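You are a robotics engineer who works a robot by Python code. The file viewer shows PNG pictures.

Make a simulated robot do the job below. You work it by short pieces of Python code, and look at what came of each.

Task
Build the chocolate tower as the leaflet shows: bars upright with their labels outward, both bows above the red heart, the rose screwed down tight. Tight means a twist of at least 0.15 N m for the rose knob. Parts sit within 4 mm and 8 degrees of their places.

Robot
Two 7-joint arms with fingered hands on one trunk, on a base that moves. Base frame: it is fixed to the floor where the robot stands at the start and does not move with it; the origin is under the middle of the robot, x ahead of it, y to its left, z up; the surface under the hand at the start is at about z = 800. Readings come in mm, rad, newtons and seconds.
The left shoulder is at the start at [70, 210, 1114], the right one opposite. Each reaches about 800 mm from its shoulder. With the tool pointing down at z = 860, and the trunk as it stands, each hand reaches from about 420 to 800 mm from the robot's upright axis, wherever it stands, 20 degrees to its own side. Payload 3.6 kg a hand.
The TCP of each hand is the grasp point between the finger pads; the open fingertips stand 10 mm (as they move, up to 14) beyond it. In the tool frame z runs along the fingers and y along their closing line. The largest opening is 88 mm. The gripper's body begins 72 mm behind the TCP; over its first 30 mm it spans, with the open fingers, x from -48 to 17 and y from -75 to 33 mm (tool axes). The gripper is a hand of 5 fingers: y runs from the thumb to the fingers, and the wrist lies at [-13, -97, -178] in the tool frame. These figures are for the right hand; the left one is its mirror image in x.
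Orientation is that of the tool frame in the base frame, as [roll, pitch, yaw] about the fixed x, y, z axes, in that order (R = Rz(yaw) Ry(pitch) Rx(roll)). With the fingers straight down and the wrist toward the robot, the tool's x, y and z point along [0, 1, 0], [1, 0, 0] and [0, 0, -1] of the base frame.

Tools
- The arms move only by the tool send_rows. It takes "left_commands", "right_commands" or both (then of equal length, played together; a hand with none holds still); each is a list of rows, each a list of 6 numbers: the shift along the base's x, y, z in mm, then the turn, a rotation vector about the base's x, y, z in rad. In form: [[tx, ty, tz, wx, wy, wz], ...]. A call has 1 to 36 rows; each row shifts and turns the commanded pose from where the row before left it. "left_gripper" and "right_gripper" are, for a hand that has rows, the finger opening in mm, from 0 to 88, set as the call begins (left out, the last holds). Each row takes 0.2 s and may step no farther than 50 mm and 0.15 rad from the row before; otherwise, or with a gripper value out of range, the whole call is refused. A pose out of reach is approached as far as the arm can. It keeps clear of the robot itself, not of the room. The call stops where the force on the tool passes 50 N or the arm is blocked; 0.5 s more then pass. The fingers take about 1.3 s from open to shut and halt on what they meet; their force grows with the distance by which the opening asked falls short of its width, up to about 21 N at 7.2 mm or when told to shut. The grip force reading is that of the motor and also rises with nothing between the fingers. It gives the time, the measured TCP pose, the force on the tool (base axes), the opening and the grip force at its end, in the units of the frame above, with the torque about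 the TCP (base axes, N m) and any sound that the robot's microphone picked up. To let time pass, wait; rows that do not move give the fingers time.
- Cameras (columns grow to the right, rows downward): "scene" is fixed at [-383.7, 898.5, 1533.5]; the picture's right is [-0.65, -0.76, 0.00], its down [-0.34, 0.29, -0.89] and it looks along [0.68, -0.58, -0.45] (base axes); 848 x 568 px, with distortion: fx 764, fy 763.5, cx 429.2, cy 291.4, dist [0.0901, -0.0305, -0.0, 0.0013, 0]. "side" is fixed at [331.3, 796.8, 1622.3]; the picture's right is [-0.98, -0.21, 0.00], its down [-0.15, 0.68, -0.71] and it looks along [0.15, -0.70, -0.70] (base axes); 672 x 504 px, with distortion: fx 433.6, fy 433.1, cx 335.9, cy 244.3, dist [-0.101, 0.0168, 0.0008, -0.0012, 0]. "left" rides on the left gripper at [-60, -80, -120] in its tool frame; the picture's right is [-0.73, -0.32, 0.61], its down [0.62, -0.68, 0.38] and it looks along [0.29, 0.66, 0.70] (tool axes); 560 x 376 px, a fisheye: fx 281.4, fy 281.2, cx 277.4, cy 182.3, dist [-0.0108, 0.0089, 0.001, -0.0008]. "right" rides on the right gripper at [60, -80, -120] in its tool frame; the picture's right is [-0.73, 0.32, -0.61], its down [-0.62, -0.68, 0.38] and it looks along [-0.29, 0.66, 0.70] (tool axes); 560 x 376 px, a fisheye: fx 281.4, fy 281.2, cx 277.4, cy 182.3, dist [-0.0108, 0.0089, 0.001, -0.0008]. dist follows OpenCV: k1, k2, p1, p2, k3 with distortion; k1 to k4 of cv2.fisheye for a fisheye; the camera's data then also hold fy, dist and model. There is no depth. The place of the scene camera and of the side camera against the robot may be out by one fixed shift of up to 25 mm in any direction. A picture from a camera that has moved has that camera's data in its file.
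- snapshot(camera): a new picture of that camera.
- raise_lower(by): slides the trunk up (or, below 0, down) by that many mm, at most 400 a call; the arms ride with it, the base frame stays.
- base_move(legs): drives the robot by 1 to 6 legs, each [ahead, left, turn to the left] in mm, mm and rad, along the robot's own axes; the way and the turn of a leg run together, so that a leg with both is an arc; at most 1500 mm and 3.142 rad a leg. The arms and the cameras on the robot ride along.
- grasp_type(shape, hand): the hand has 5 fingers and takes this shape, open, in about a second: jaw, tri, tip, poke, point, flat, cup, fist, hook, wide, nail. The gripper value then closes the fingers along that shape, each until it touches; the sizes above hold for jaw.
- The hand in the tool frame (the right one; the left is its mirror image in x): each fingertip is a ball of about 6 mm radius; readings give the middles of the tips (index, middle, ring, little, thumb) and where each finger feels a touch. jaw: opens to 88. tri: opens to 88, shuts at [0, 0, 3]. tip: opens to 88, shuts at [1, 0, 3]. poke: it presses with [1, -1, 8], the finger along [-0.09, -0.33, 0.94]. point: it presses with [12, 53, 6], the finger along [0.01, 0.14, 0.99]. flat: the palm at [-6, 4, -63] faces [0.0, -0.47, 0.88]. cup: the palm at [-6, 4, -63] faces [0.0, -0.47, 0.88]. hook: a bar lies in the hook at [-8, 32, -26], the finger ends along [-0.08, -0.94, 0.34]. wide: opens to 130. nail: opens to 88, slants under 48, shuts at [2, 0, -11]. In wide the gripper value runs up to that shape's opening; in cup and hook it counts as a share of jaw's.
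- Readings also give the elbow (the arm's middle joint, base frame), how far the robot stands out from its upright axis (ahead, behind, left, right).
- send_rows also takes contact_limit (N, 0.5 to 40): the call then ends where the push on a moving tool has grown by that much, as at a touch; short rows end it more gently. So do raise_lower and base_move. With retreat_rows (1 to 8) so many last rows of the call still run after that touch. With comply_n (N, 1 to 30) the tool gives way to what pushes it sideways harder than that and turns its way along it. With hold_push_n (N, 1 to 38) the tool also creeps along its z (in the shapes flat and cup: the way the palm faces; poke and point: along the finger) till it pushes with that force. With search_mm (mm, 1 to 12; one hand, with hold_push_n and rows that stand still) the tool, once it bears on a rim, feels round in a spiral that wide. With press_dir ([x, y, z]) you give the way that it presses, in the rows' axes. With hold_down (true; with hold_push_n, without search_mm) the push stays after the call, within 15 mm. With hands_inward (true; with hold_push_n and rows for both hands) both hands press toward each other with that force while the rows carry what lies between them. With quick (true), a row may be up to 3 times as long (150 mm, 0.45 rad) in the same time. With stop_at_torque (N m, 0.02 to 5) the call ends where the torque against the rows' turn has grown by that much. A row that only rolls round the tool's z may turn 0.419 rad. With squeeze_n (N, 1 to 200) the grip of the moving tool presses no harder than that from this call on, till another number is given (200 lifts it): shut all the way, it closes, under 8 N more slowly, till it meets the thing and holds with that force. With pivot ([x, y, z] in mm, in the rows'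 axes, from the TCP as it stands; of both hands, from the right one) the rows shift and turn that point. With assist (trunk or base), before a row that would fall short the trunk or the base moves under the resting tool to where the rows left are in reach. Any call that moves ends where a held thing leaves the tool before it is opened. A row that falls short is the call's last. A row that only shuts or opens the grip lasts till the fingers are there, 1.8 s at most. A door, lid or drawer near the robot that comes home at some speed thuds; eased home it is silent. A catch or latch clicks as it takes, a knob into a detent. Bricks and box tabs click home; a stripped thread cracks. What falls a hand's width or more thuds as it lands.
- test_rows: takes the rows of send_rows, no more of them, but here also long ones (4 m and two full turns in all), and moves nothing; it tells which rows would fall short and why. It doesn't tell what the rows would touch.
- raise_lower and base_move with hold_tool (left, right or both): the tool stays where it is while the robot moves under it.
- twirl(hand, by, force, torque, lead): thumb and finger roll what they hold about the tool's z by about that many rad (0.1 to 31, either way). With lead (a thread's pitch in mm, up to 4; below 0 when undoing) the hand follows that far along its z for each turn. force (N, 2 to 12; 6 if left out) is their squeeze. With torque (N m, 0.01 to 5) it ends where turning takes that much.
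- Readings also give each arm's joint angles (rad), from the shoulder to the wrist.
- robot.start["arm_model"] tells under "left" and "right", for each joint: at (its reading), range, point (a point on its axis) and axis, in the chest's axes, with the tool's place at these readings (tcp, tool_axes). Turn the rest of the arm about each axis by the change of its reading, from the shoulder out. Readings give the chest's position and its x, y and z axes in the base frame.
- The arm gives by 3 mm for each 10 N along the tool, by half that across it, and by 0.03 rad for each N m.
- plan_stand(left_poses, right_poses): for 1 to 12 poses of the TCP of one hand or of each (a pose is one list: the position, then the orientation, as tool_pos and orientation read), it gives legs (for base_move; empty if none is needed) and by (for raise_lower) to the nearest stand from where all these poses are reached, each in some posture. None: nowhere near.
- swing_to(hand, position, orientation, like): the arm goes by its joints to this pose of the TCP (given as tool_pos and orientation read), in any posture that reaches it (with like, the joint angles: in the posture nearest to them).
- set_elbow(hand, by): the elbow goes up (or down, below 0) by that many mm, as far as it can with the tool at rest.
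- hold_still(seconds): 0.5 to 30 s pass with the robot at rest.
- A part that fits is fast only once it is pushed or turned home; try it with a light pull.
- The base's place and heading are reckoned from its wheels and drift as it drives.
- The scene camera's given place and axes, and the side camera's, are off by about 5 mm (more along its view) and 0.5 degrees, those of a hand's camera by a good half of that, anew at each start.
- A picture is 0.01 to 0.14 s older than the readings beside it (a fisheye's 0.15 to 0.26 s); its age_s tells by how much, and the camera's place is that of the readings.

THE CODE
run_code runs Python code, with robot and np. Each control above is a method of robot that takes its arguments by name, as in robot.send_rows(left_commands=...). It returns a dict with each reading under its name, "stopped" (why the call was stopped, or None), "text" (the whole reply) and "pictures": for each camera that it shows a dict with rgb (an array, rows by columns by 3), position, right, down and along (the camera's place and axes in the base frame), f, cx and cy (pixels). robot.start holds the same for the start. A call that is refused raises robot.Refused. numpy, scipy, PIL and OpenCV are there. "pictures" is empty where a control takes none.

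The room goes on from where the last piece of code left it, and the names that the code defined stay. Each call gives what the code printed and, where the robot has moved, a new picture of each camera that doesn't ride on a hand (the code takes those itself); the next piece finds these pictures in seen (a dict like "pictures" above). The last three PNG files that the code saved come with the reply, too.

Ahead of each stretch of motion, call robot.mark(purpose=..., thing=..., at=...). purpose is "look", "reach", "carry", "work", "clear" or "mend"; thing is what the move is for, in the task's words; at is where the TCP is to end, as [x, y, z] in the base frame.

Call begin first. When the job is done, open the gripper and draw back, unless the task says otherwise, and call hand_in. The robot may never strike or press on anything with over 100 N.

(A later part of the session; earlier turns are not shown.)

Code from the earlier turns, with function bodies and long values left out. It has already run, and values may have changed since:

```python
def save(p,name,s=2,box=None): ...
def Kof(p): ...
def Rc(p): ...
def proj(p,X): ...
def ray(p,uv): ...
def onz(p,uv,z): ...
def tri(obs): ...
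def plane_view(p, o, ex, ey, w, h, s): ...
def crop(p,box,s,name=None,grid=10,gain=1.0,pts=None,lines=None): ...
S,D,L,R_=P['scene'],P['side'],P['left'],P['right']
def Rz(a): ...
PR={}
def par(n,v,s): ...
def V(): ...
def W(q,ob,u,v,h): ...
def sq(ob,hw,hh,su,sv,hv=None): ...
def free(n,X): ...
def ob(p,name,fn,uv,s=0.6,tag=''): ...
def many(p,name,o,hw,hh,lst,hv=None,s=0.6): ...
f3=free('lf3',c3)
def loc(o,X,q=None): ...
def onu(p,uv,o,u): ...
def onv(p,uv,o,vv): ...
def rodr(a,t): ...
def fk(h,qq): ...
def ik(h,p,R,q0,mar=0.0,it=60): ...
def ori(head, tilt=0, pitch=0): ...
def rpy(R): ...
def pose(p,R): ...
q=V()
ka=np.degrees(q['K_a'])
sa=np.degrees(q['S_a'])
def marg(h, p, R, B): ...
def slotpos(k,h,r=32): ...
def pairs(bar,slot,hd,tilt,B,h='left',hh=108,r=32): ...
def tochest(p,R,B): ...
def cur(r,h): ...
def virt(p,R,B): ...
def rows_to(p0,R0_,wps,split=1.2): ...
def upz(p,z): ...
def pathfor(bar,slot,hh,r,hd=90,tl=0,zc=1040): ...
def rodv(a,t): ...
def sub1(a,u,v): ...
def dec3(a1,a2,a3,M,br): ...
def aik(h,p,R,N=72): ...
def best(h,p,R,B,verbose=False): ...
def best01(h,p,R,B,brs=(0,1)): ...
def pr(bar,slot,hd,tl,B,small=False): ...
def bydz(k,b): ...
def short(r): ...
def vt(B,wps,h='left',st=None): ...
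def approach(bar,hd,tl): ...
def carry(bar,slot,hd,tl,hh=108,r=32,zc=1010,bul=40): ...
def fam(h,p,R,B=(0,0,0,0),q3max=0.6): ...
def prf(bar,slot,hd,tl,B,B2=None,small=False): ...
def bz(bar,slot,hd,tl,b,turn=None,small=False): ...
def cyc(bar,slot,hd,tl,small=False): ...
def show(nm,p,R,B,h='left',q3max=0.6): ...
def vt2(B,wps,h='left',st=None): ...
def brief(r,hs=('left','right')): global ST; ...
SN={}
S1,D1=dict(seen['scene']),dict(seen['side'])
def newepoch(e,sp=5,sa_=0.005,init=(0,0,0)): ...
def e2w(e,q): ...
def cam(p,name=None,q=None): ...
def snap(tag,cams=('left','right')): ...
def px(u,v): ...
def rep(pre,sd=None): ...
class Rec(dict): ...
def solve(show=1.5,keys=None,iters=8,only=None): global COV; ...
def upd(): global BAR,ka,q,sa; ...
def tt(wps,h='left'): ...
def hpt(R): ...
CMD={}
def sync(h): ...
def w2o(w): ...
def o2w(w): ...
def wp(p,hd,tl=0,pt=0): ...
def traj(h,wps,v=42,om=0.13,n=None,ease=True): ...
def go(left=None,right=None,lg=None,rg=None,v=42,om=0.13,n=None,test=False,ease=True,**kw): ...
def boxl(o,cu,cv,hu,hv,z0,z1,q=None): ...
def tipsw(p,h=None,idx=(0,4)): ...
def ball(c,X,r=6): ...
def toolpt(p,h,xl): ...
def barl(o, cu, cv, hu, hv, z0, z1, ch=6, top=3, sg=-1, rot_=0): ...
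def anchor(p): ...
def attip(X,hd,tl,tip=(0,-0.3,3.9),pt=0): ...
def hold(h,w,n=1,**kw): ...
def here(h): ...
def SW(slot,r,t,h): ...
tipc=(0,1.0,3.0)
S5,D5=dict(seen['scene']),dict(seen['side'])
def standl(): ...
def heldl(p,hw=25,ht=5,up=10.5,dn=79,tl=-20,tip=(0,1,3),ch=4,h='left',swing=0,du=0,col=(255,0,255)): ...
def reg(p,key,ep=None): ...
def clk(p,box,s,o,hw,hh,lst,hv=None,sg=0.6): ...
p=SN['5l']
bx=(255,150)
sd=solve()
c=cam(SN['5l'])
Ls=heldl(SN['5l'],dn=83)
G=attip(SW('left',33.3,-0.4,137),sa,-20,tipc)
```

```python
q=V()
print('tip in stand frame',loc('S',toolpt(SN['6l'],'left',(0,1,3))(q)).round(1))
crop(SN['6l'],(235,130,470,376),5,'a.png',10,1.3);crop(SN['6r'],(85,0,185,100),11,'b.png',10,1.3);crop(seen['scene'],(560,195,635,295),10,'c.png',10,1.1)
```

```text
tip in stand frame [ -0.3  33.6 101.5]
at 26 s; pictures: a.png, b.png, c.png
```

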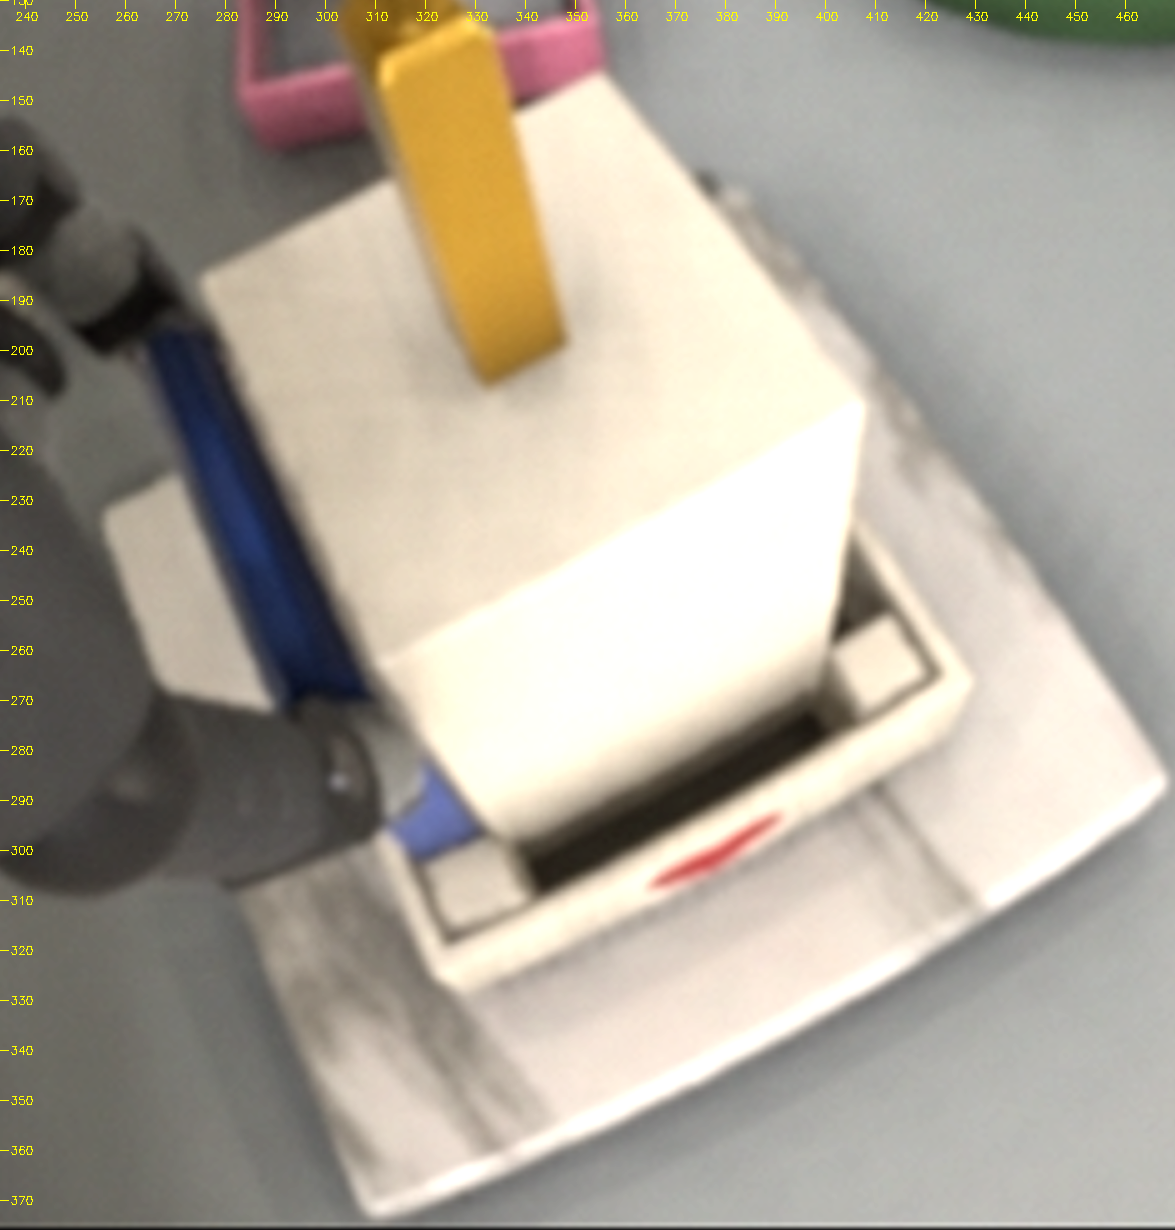

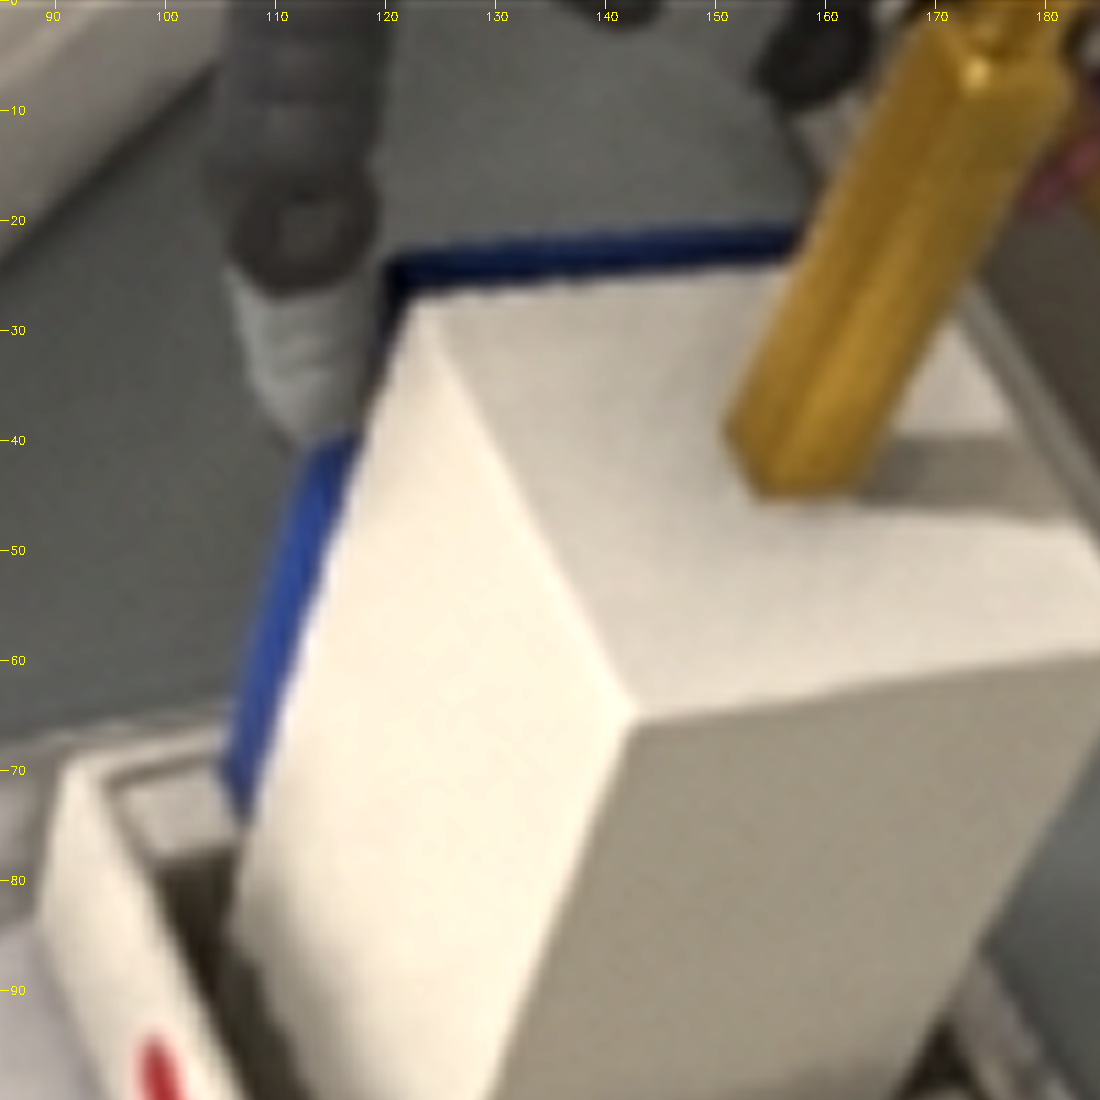

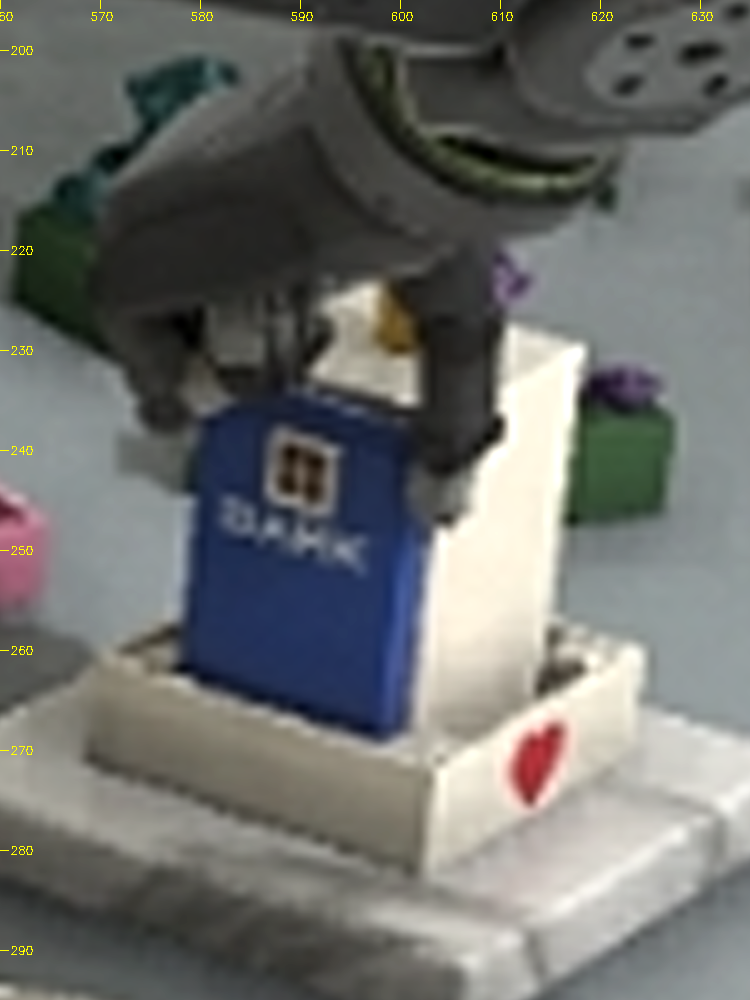

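```python
p=SN['6l'];bx=(235,130)
clk(p,bx,5,'S','c','ch',[(1,1,200,280),(1,-1,603,72),(-1,-1,866,402),(-1,1,382,662)],sg=.7)
clk(p,bx,5,'S','pl','ph',[(1,1,100,515),(-1,1,372,1220),(-1,-1,1168,785)],sg=.8)
clk(p,bx,5,'S','wi','wh',[(-1,1,447,944),(-1,-1,942,675)],sg=.5);clk(p,bx,5,'S','r','ch',[(-1,1,490,387),(-1,-1,569,345)])
sd=solve();upd();rep(('S_','zt','6l','left_'),sd)
def tw(wps,h='left'):
    p0,Rs=CMD[h][:3],ori(*CMD[h][3:]); w=[w2o(x) for x in wps]
    return short(robot.test_rows(**{h+'_commands':rows_to(p0,Rs,[(x[:3],ori(*x[3:])) for x in w])})).replace('hand would fall short: ','').replace('(1 is at the shoulder)','')[:110]
g=here('left')
for tl in (35,45,55):
  for xm in (540,):
    Gp=attip(W(q,'K',34.6,-32,86.5),ka-90,tl); Hs=attip(SW('front',36,0,142),sa-90,tl)
    w=[g+[0,8,35,0,0,0],wp((530,-250,985),-10,-5),wp((560,20,1000),-45,20),wp((530,290,985),-75,tl),Gp+[0,0,45,0,0,0],Gp,Gp+[0,0,30,0,0,0],Gp+[0,-20,100,0,0,0],wp((xm,170,1005),ka-90,tl),wp((xm,-50,1005),ka-90,tl),wp((490,-270,980),sa-90,tl),Hs,Hs-[0,0,42,0,0,0]]
    print(tl,xm,tw(w))
```

```text
resid 0r right S pl ph -1 1 [2.8 0.9]
{'left_p0': (-0.9, 0.7), 'left_r0': (-0.002, 0.0021), 'left_p1': (-0.8, 0.8), 'left_r1': (0.0002, 0.002), 'left_p2': (-0.1, 1.6), 'left_r2': (0.0013, 0.0019), 'zt': (802.1, 1.8), 'S_x': (520.1, 1.1), 'S_y': (-386.9, 0.9), 'S_a': (0.1171, 0.0026), 'S_pl': (69.6, 0.2), 'S_ph': (18.4, 0.7), 'S_w': (42.1, 0.2), 'S_wh': (45.2, 0.7), 'S_c': (26.9, 0.1), 'S_ch': (116.2, 0.7), 'S_sh': (164.2, 1.0), 'S_tip': (179.9, 0.9), 'S_r': (4.614, 0.1), 'S_wi': (39.0, 0.2), '6l_p0': (-0.0, 0.7), '6l_r0': (-0.0012, 0.0016), '6l_p1': (0.4, 0.7), '6l_r1': (-0.0005, 0.0016), '6l_p2': (-0.1, 0.7), '6l_r2': (0.0002, 0.0016)}
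35 540 left row 5, 6, 7, 8 (row 5: joint 3, 5 at its end ; short by 55.0 mm and 0.087 rad; another posture of the arm
45 540 left row 10 (row 10: the arm can't take that pose from this posture; short by 159.0 mm and 0.0 rad; another po
55 540 every row is in reach
at 26 s; pictures: scene, side
```

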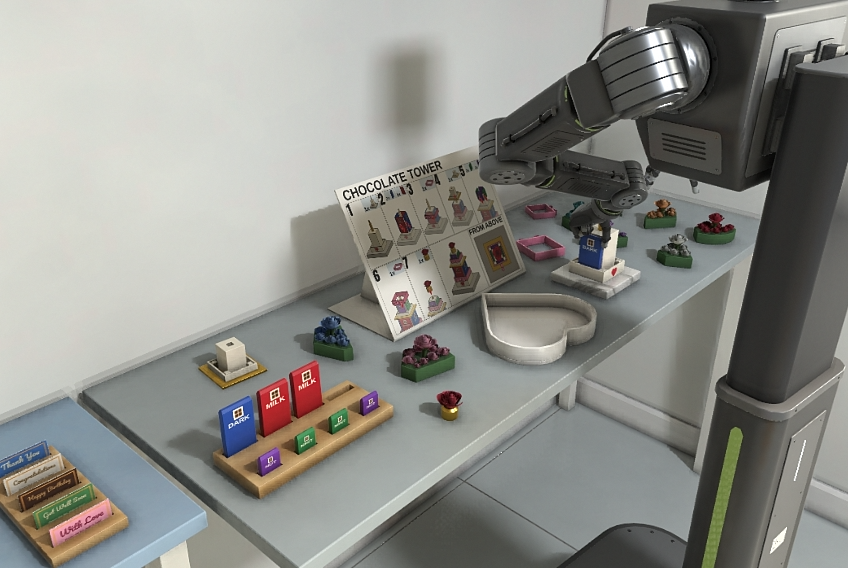

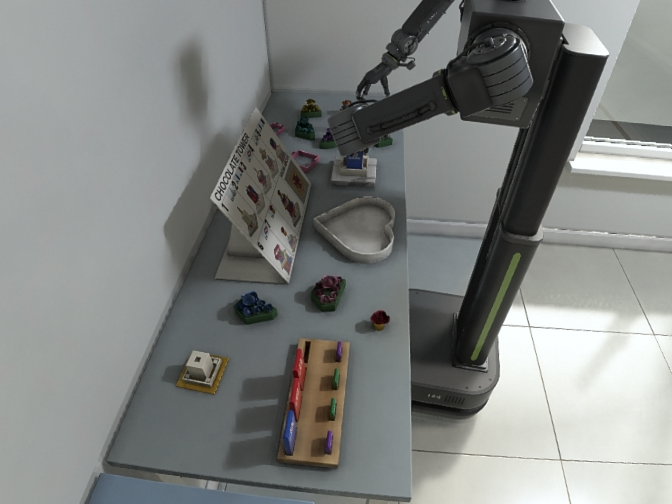

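```python
def back(w,d): return w-np.r_[ori(*w[3:])[:,2]*d,0,0,0]
robot.mark(purpose='clear',thing='blue bar in the left slot',at=(g[:3]+[0,8,35]).tolist())
hold('left',58)
tl=55
Gp=attip(W(q,'K',34.6,-32,86.5),ka-90,tl)
robot.mark(purpose='reach',thing='red bar in the rack',at=Gp[:3].tolist())
r=go(left=[g+[0,6,32,0,0,0],wp((528,-250,985),-10,-5),wp((550,20,1000),-45,20),wp((490,280,975),-75,tl),back(Gp,50)],v=44)
snap('7',('left',));reg(SN['7l'],'7l');q=V()
c=cam(SN['7l'])
def barl(o,cu,cv,hu,hv,z0,z1,ch=4,rot_=0,col=(0,255,0)):
    prof=[(hu,z0),(hu,z1-ch),(0,z1),(-hu,z1-ch),(-hu,z0),(hu,z0)]
    f=lambda u,v,z: W(V(),o,*(Rz(np.radians(rot_))@np.array([cu+u,cv+v,z])))
    return [([f(u,s*hv,z) for u,z in prof],col) for s in(1,-1)]+[([f(u,s*hv,z) for s in(1,-1)],col) for u,z in prof[:5]]
save(SN['7l'],'a.png',2.5)
crop(c,(230,130,500,376),5,'b.png',10,1.3,lines=[ball(c,X) for X in tipsw(SN['7l'])]+barl('K',34.6,-32,5,25,20,97)+barl('K',34.6,32,5,25,20,97)+boxl('K',0,0,55,130,20,20)[:1])
```

```text
stopped: None | t 27.8 base [139.1, -199.3, 0.001] chest [140.8, -202.2, 1336.2]
  left [515.2, -352.7, 905.4] [3.139, 0.345, 1.687] F [-0.1, -0.6, 1.1] M [0.01, 0.01, 0.01] w 60.0 gf 0.0 q [1.035, -0.023, -1.976, 1.642, 0.232, -1.344, 2.3]
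   > left_mean force: [0.06, -0.17, 0.32]
   > right_mean force: [-0.04, 0.02, 0.06]
   > left joints allow a turn about the tool's z of: [6.283, -0.873]
  tips [[-1.4, 34.8, 2.6], [0.0, -36.1, 3.1]]
stopped: None | t 33.4 base [139.1, -199.4, 0.001] chest [139.2, -198.8, 1335.9]
  left [448.0, 366.9, 921.6] [-3.137, -0.958, 0.112] F [0.5, 0.0, 0.0] M [-0.01, 0.0, 0.02] w 60.1 gf 0.0 q [0.913, 1.466, -2.281, 1.122, -2.374, -1.178, 2.436]
   > left joints allow a turn about the tool's z of: [0.349, -1.047]
  err left [1.7 0.7 2.1] [ 0.14  0.13 -0.15] tips [[-1.4, 34.8, 2.6], [0.0, -36.1, 3.1]]
at 33 s; pictures: scene, side, a.png, b.png
```

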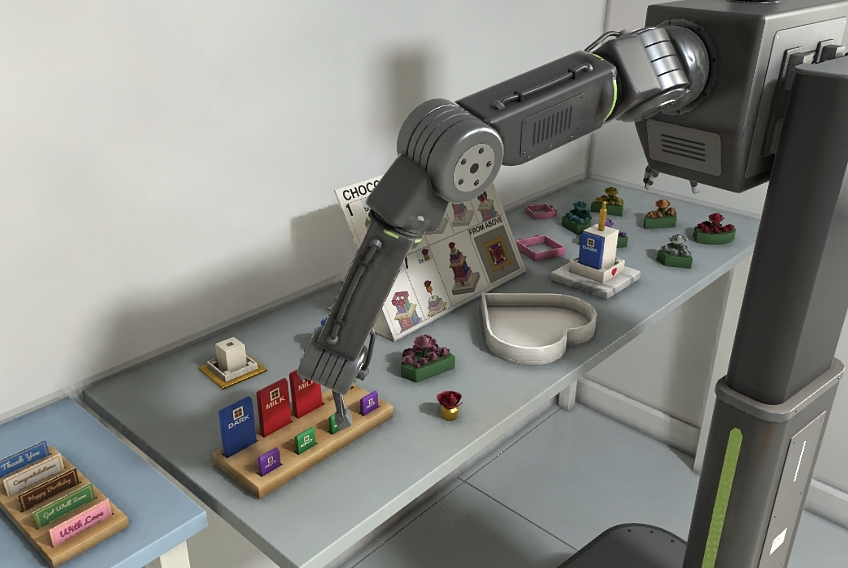

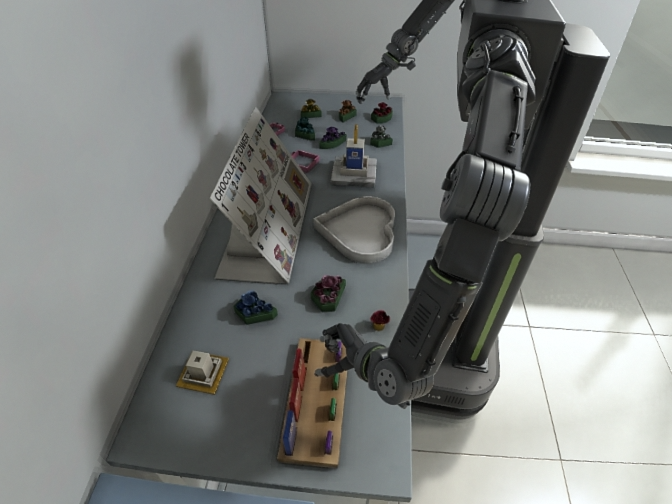

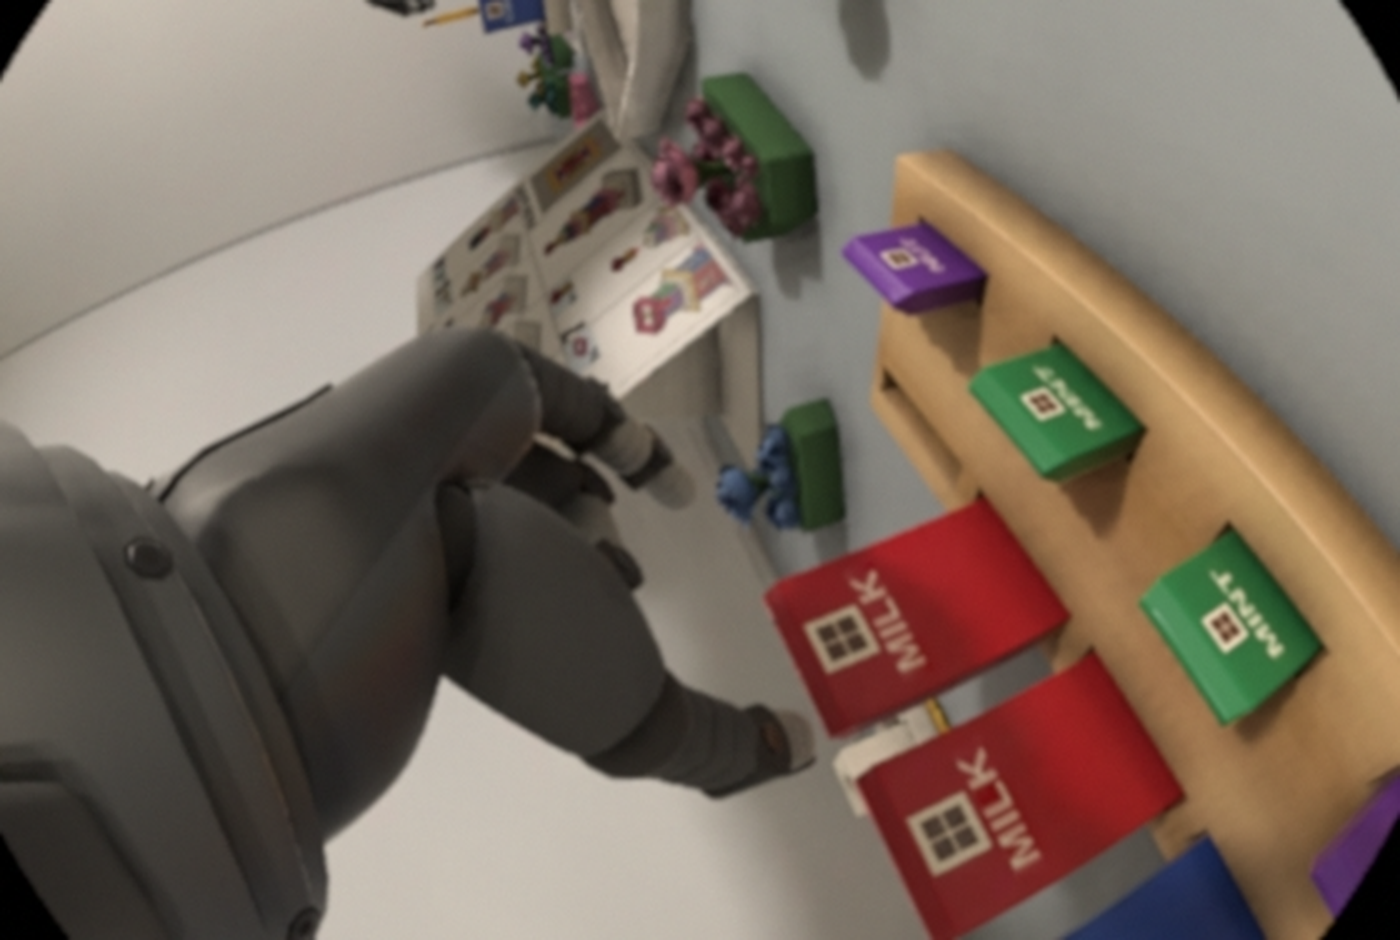

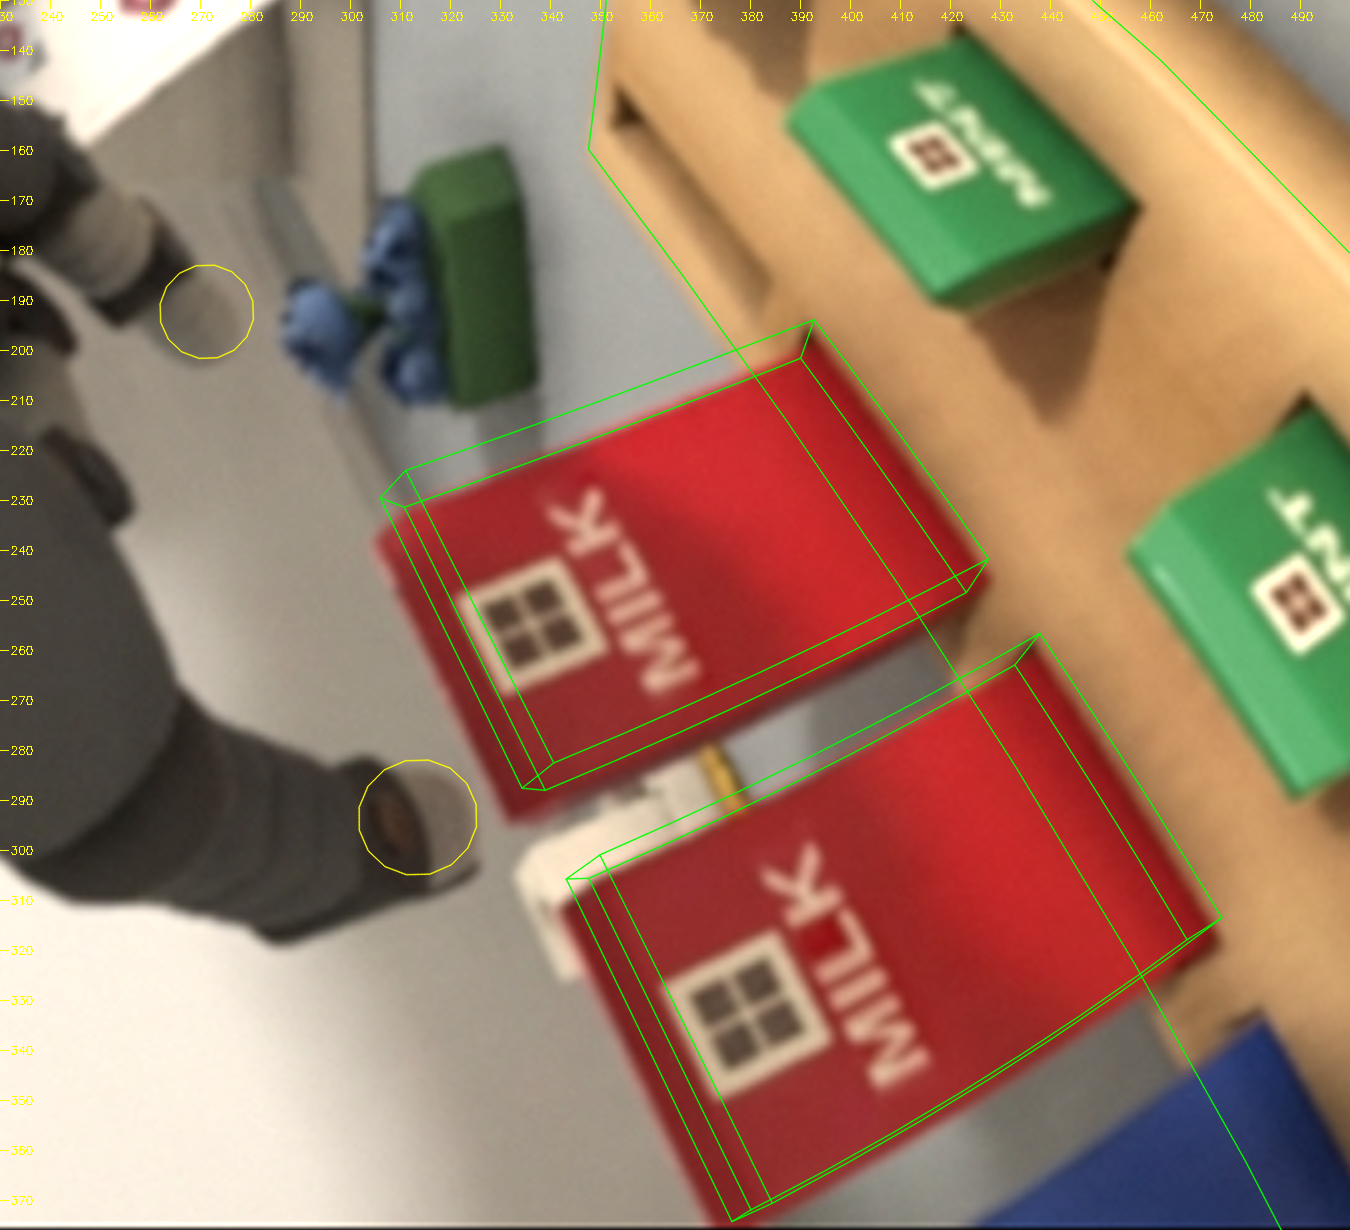

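```python
par('L_u',30,1);par('L_z',80,9);par('l_u',-39,1);par('l_z',38,9);par('L_p',32,0.3)
VN=dict(b1=3,r1=1,r2=-1,b2=-3,p1=3,g1=1,g2=-1,p2=-3)
def logo(k):
    a='L' if k[0] in'br' else 'l'
    return lambda q: W(q,'K',q[a+'_u'],VN[k]*q['L_p'],q[a+'_z'])
for k,uv in dict(r1=(274.2,393.6),r2=(308.3,376),b1=(237.7,412.5),g1=(306.1,438.2),g2=(339.5,418.5),p2=(370.4,400.9),p1=(269.9,459.3)).items(): ob(S,'scene',logo(k),uv,.4,'logo '+k)
ob(S1,'scene',logo('b2'),(205+942/7,340+141/7),.4,'logo b2')
ob(L,'left',logo('b2'),(235+586/5,180+627/5),.7,'logo b2')
p=SN['7l']
for k,uv in dict(r1=(379.2,333.2),g2=(416.6,160.4),g1=(489.4,250.6),p2=(359.3,102.9)).items(): ob(p,'left',logo(k),uv,.7,'logo '+k)
clk(p,(230,130),5,'K','hu','h',[(1,-1,590,152)],'hv',1)
ob(p,'left',f3,px(757,293),1,'lf3')
ob(p,'left',toolpt(p,'left',p['st']['left_fingertips'][0]),(230+200/5,130+316/5),1.5,'index tip')
sd=solve();upd();rep(('K_','L_','l_','zt','7l','2l','left_'),sd)
c=cam(p)
X=onu(c,(336.6,255),'K',q['L_u']);print('r2 logo',X)
S7=dict(seen['scene']);S7['name']='scene'
crop(c,(230,130,500,376),5,'b.png',10,1.3,lines=[ball(c,X) for X in tipsw(SN['7l'])]+barl('K',q['L_u']+5,X[1],5,25,20,97)+barl('K',q['L_u']+5,32,5,25,20,97)+sum([barl('K',q['l_u']+4,v,4,16,20,48.5) for v in(32,-32)],[]))
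crop(cam(S5),(280,350,340,430),12,'a.png',10,1.1,lines=barl('K',q['L_u']+5,-32,5,25,20,97))
crop(cam(D5),(280,330,320,420),12,'c.png',10,1.3,lines=barl('K',q['L_u']+5,-32,5,25,20,97))
```

```text
resid 0r right S pl ph -1 1 [2.8 0.9]
{'left_p0': (-0.5, 0.6), 'left_r0': (-0.0016, 0.0019), 'left_p1': (-1.4, 0.6), 'left_r1': (0.001, 0.0018), 'left_p2': (-0.1, 1.0), 'left_r2': (0.0008, 0.0018), 'zt': (802.3, 1.1), 'K_x': (452.4, 1.0), 'K_y': (400.7, 0.8), 'K_a': (0.1159, 0.0026), 'K_hu': (54.9, 0.3), 'K_hv': (130.0, 0.5), 'K_h': (19.7, 0.8), '2l_p0': (0.2, 0.9), '2l_r0': (-0.0008, 0.0017), '2l_p1': (0.5, 0.9), '2l_r1': (-0.0001, 0.0017), '2l_p2': (0.8, 0.8), '2l_r2': (0.0002, 0.0016), '7l_p0': (-0.3, 0.8), '7l_r0': (0.0, 0.0016), '7l_p1': (-0.5, 0.9), '7l_r1': (0.0003, 0.0017), '7l_p2': (-0.5, 0.8), '7l_r2': (0.0002, 0.0017), 'L_u': (29.8, 0.5), 'L_z': (84.2, 0.8), 'l_u': (-39.0, 0.6), 'l_z': (38.7, 0.8), 'L_p': (32.0, 0.1)}
r2 logo [ 29.77346593 -29.06768589  85.36937907]
at 33 s; pictures: b.png, a.png, c.png
```

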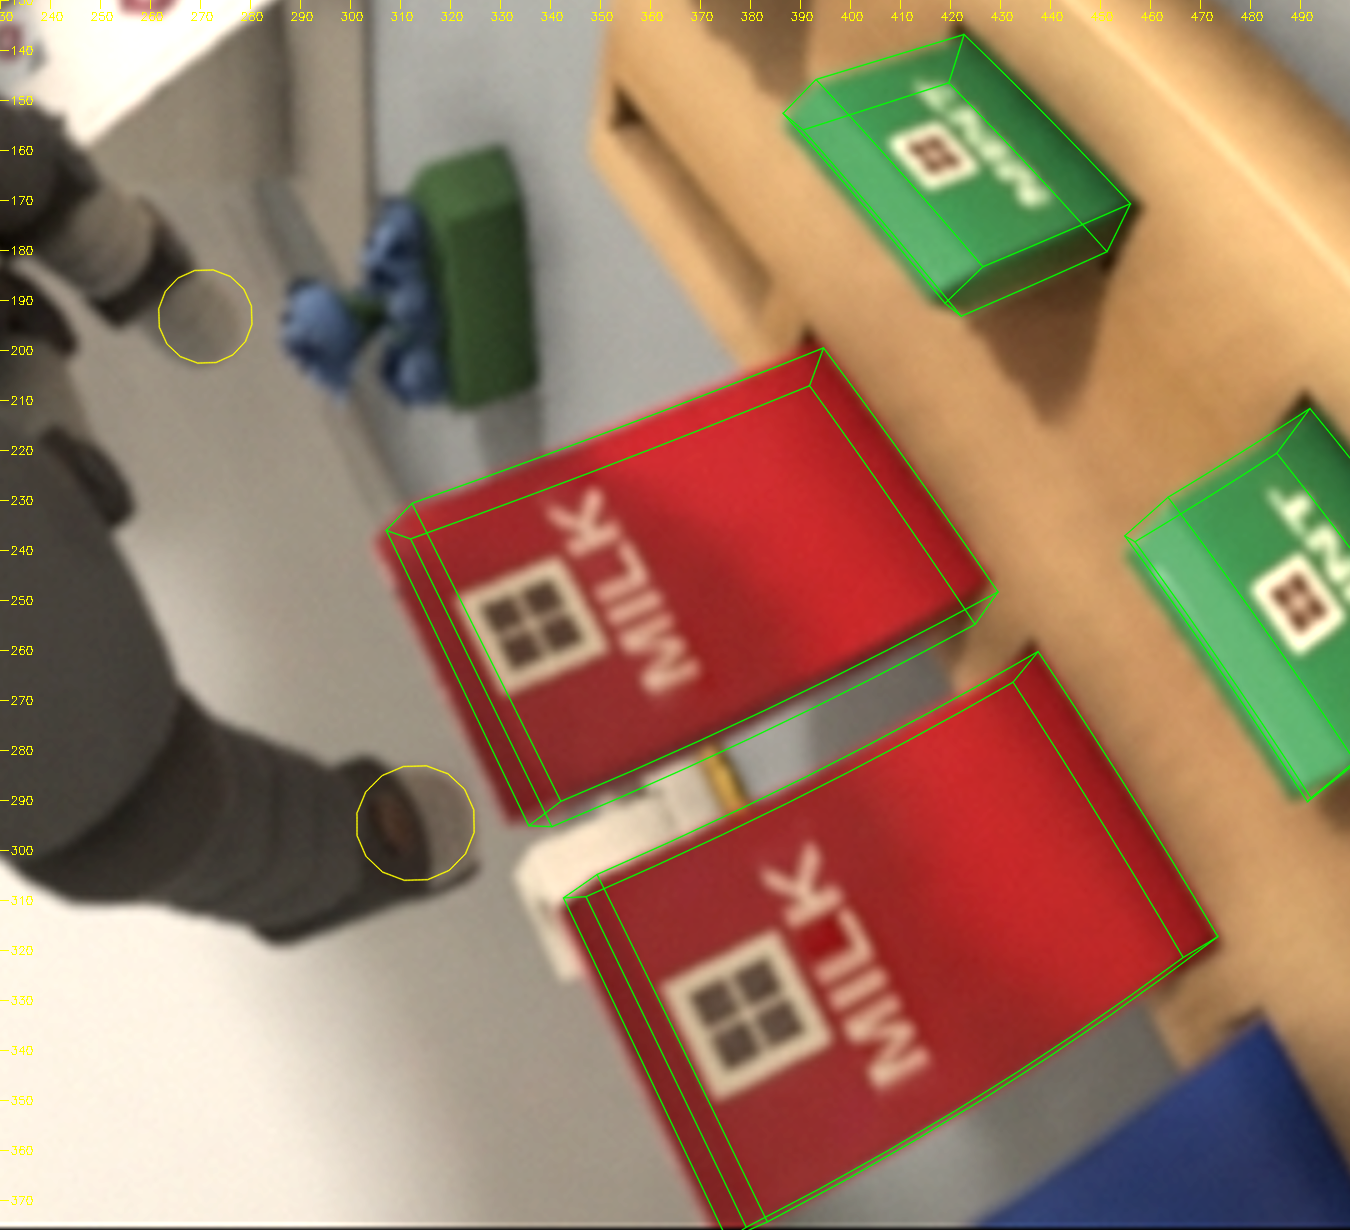

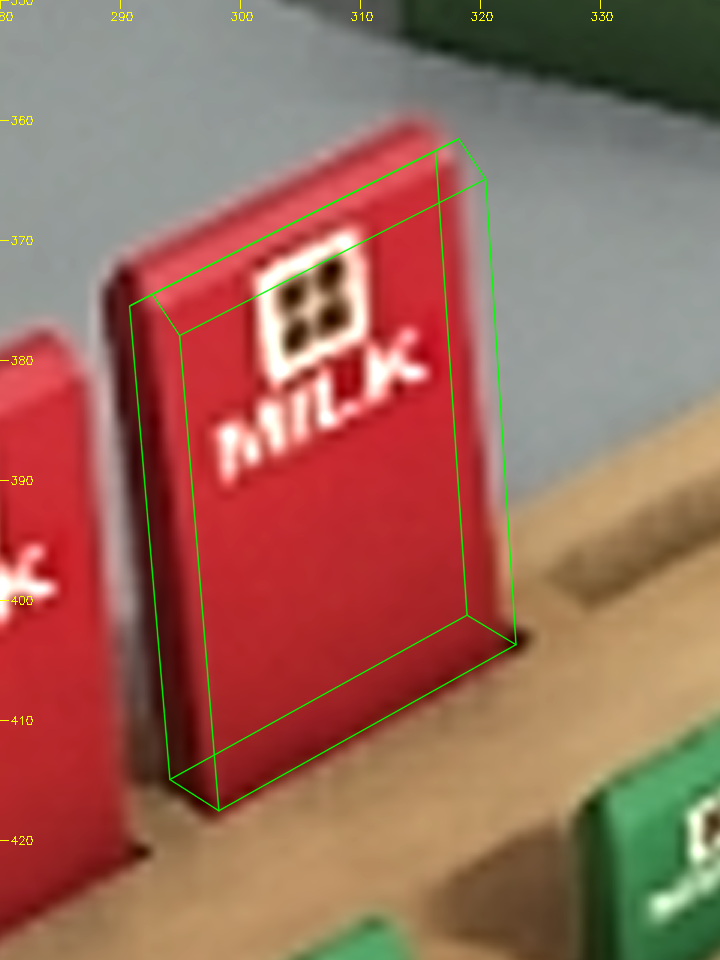

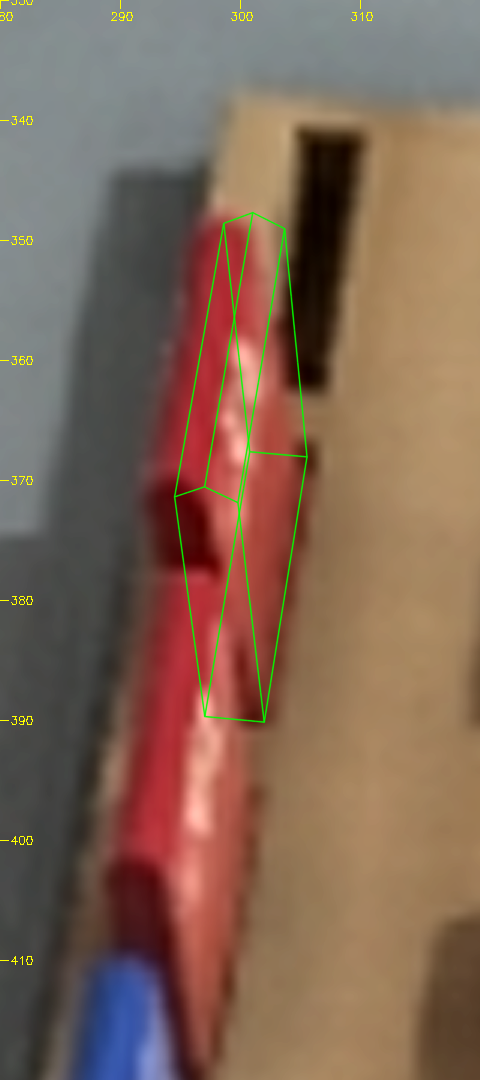

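```python
X,e=tri([(cam(S5),(305.9,375.4)),(cam(SN['7l']),(336.6,255))]);print(loc('K',X),e)
X0,e=tri([(cam(S),(274.2,393.6)),(cam(SN['7l']),(379.2,333.2))]);print('r1',loc('K',X0),e)
print(onz(cam(D5),(300.1,362),q['zt']+84.5).round(1),loc('K',onz(cam(D5),(300.1,362),q['zt']+84.5)))
```

```text
[ 34.27190023 -31.05477231  83.9857753 ] [array([-0.,  0.]), array([-0., -0.])]
r1 [30.2028253  32.14441644 84.03088816] [array([-0. ,  0.1]), array([-0.2, -0. ])]
[489.6 372.  886.8] [ 33.62080871 -32.72873069  84.5       ]
at 33 s; pictures: none, as the robot has not moved
```

```python
anchor(SN['7l'])
G=attip(W(q,'K',39.0,-32.3,87),ka-90,52.5,tip=(0,0,3.2))
r=go(left=[back(G,24),G],lg=52.8,v=10,contact_limit=4)
snap('8',('left',));reg(SN['8l'],'8l');q=V()
c=cam(SN['8l'])
crop(c,(230,130,500,376),5,'b.png',10,1.3,lines=[ball(c,X) for X in tipsw(SN['8l'])]+barl('K',39,-31.2,5,25,70,97))
print(loc('K',tipsw(SN['8l'])))
crop(seen['side'],(280,330,340,420),12,'c.png',10,1.3)
```

```text
anchor shift [ 1.43  0.16  1.59 -0.34 -0.11  0.23]
stopped: None | t 36.4 base [139.1, -199.4, 0.001] chest [139.3, -198.5, 1334.9]
  left [492.2, 372.9, 891.2] [3.138, -0.924, 0.118] F [-0.6, 0.0, 1.8] M [0.04, 0.02, 0.03] w 53.0 gf 0.1 q [0.808, 1.286, -2.199, 0.874, -2.344, -1.206, 2.569]
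   > left_touch: [-, -, -, -, [3.3, -37.5, 5.5]]
   > left joints allow a turn about the tool's z of: [0.698, -0.698]
  err left [-0.2  0.1 -0. ] [-0.07 -0.45 -0.04] tips [[-1.2, 31.6, 3.9], [0.5, -32.5, 3.2]]
[[ 38.65466251 -63.77439448  85.69080846]
 [ 39.16868259   0.32893767  87.33050079]]
at 36 s; pictures: scene, side, b.png, c.png
```

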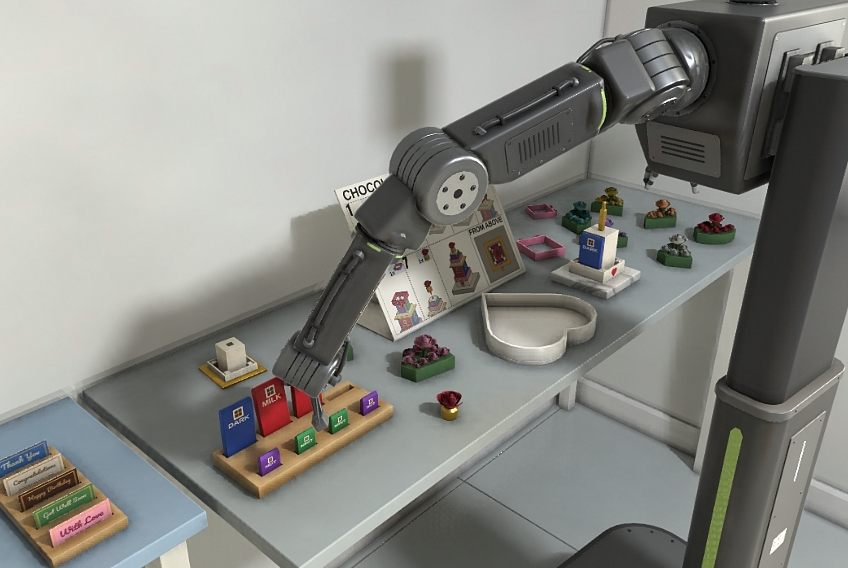

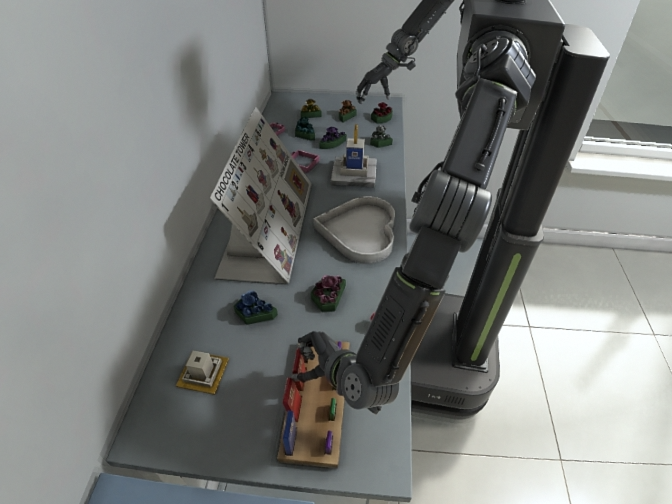

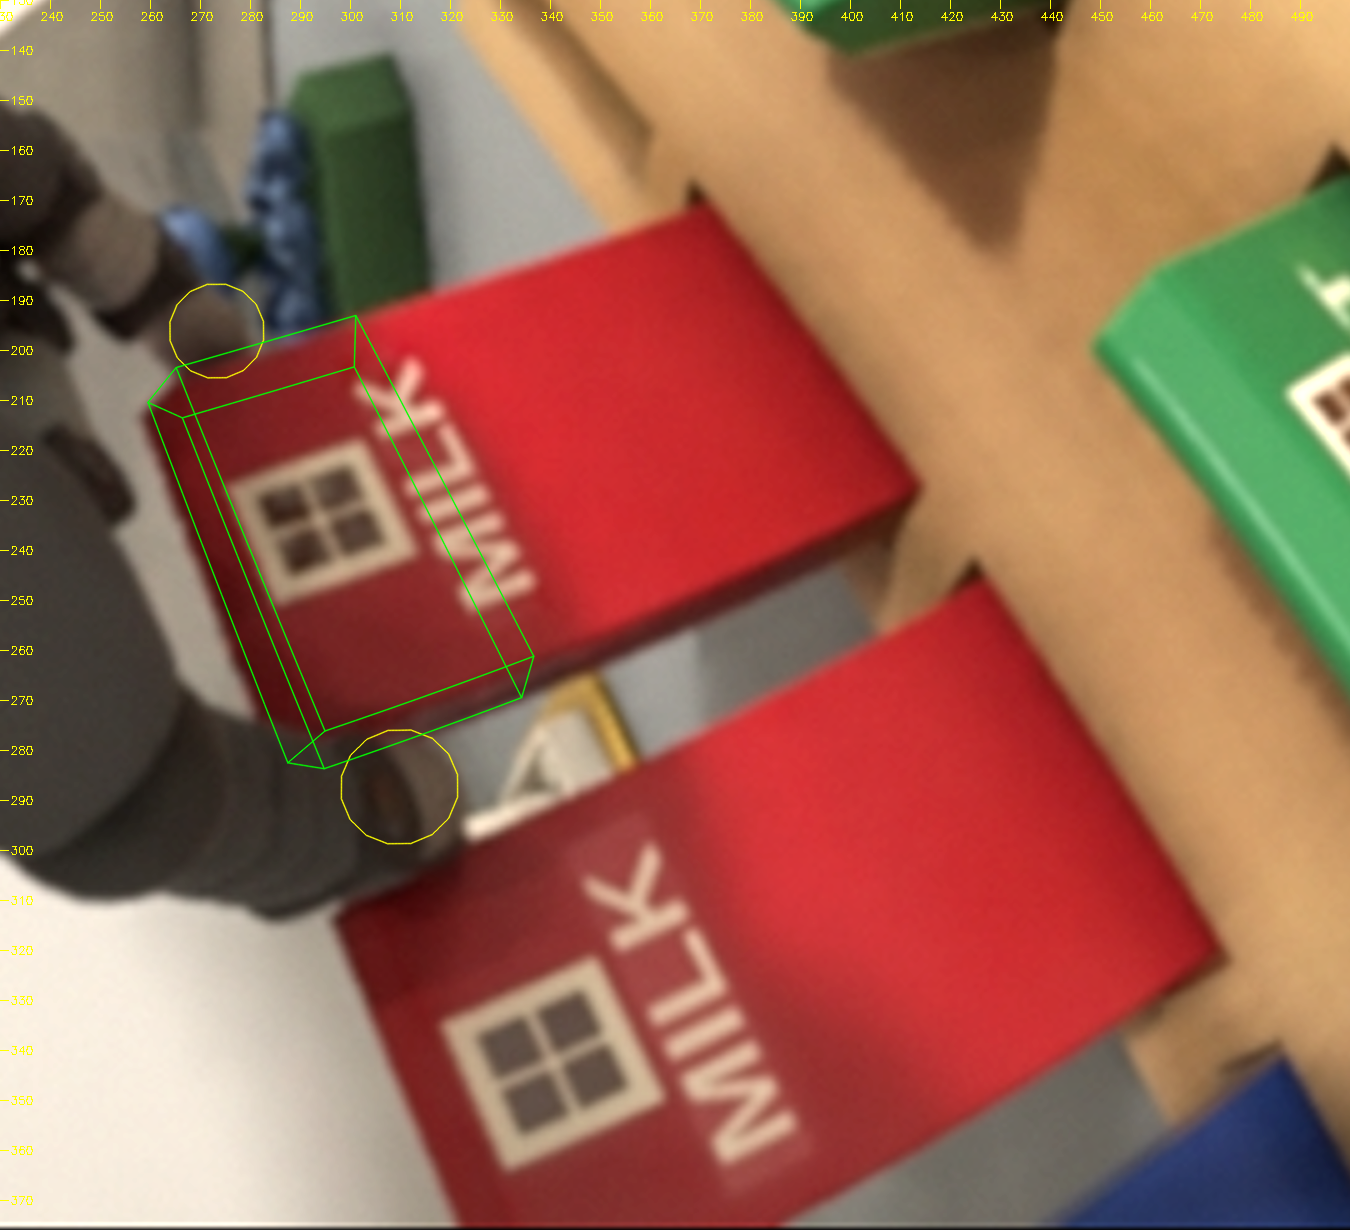

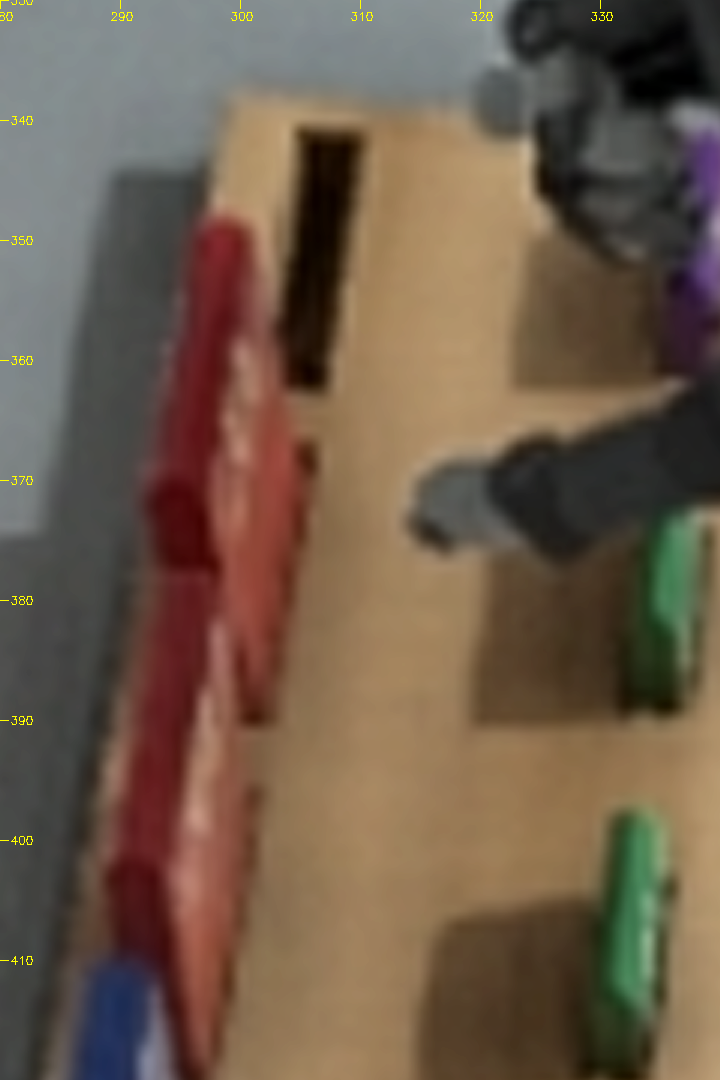

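```python
def fx(n):
    p=dict(seen[n]);p['name']=n;return p
D8,S8=fx('side'),fx('scene');c=cam(D8)
crop(c,(280,330,340,420),12,'c.png',10,1.5,lines=[ball(c,X) for X in tipsw(SN['8l'])]+barl('K',39,-31.2,5,25,70,97))
crop(c,(280,330,340,420),12,'b.png',10,1.5)
crop(S8,(240,345,340,440),10,'a.png',10,1.2)
print(onu(cam(SN['8l']),(230+322/5,130+521/5),'K',34.2))
```

```text
[ 34.2        -29.91702828  84.37148065]
at 36 s; pictures: c.png, b.png, a.png
```

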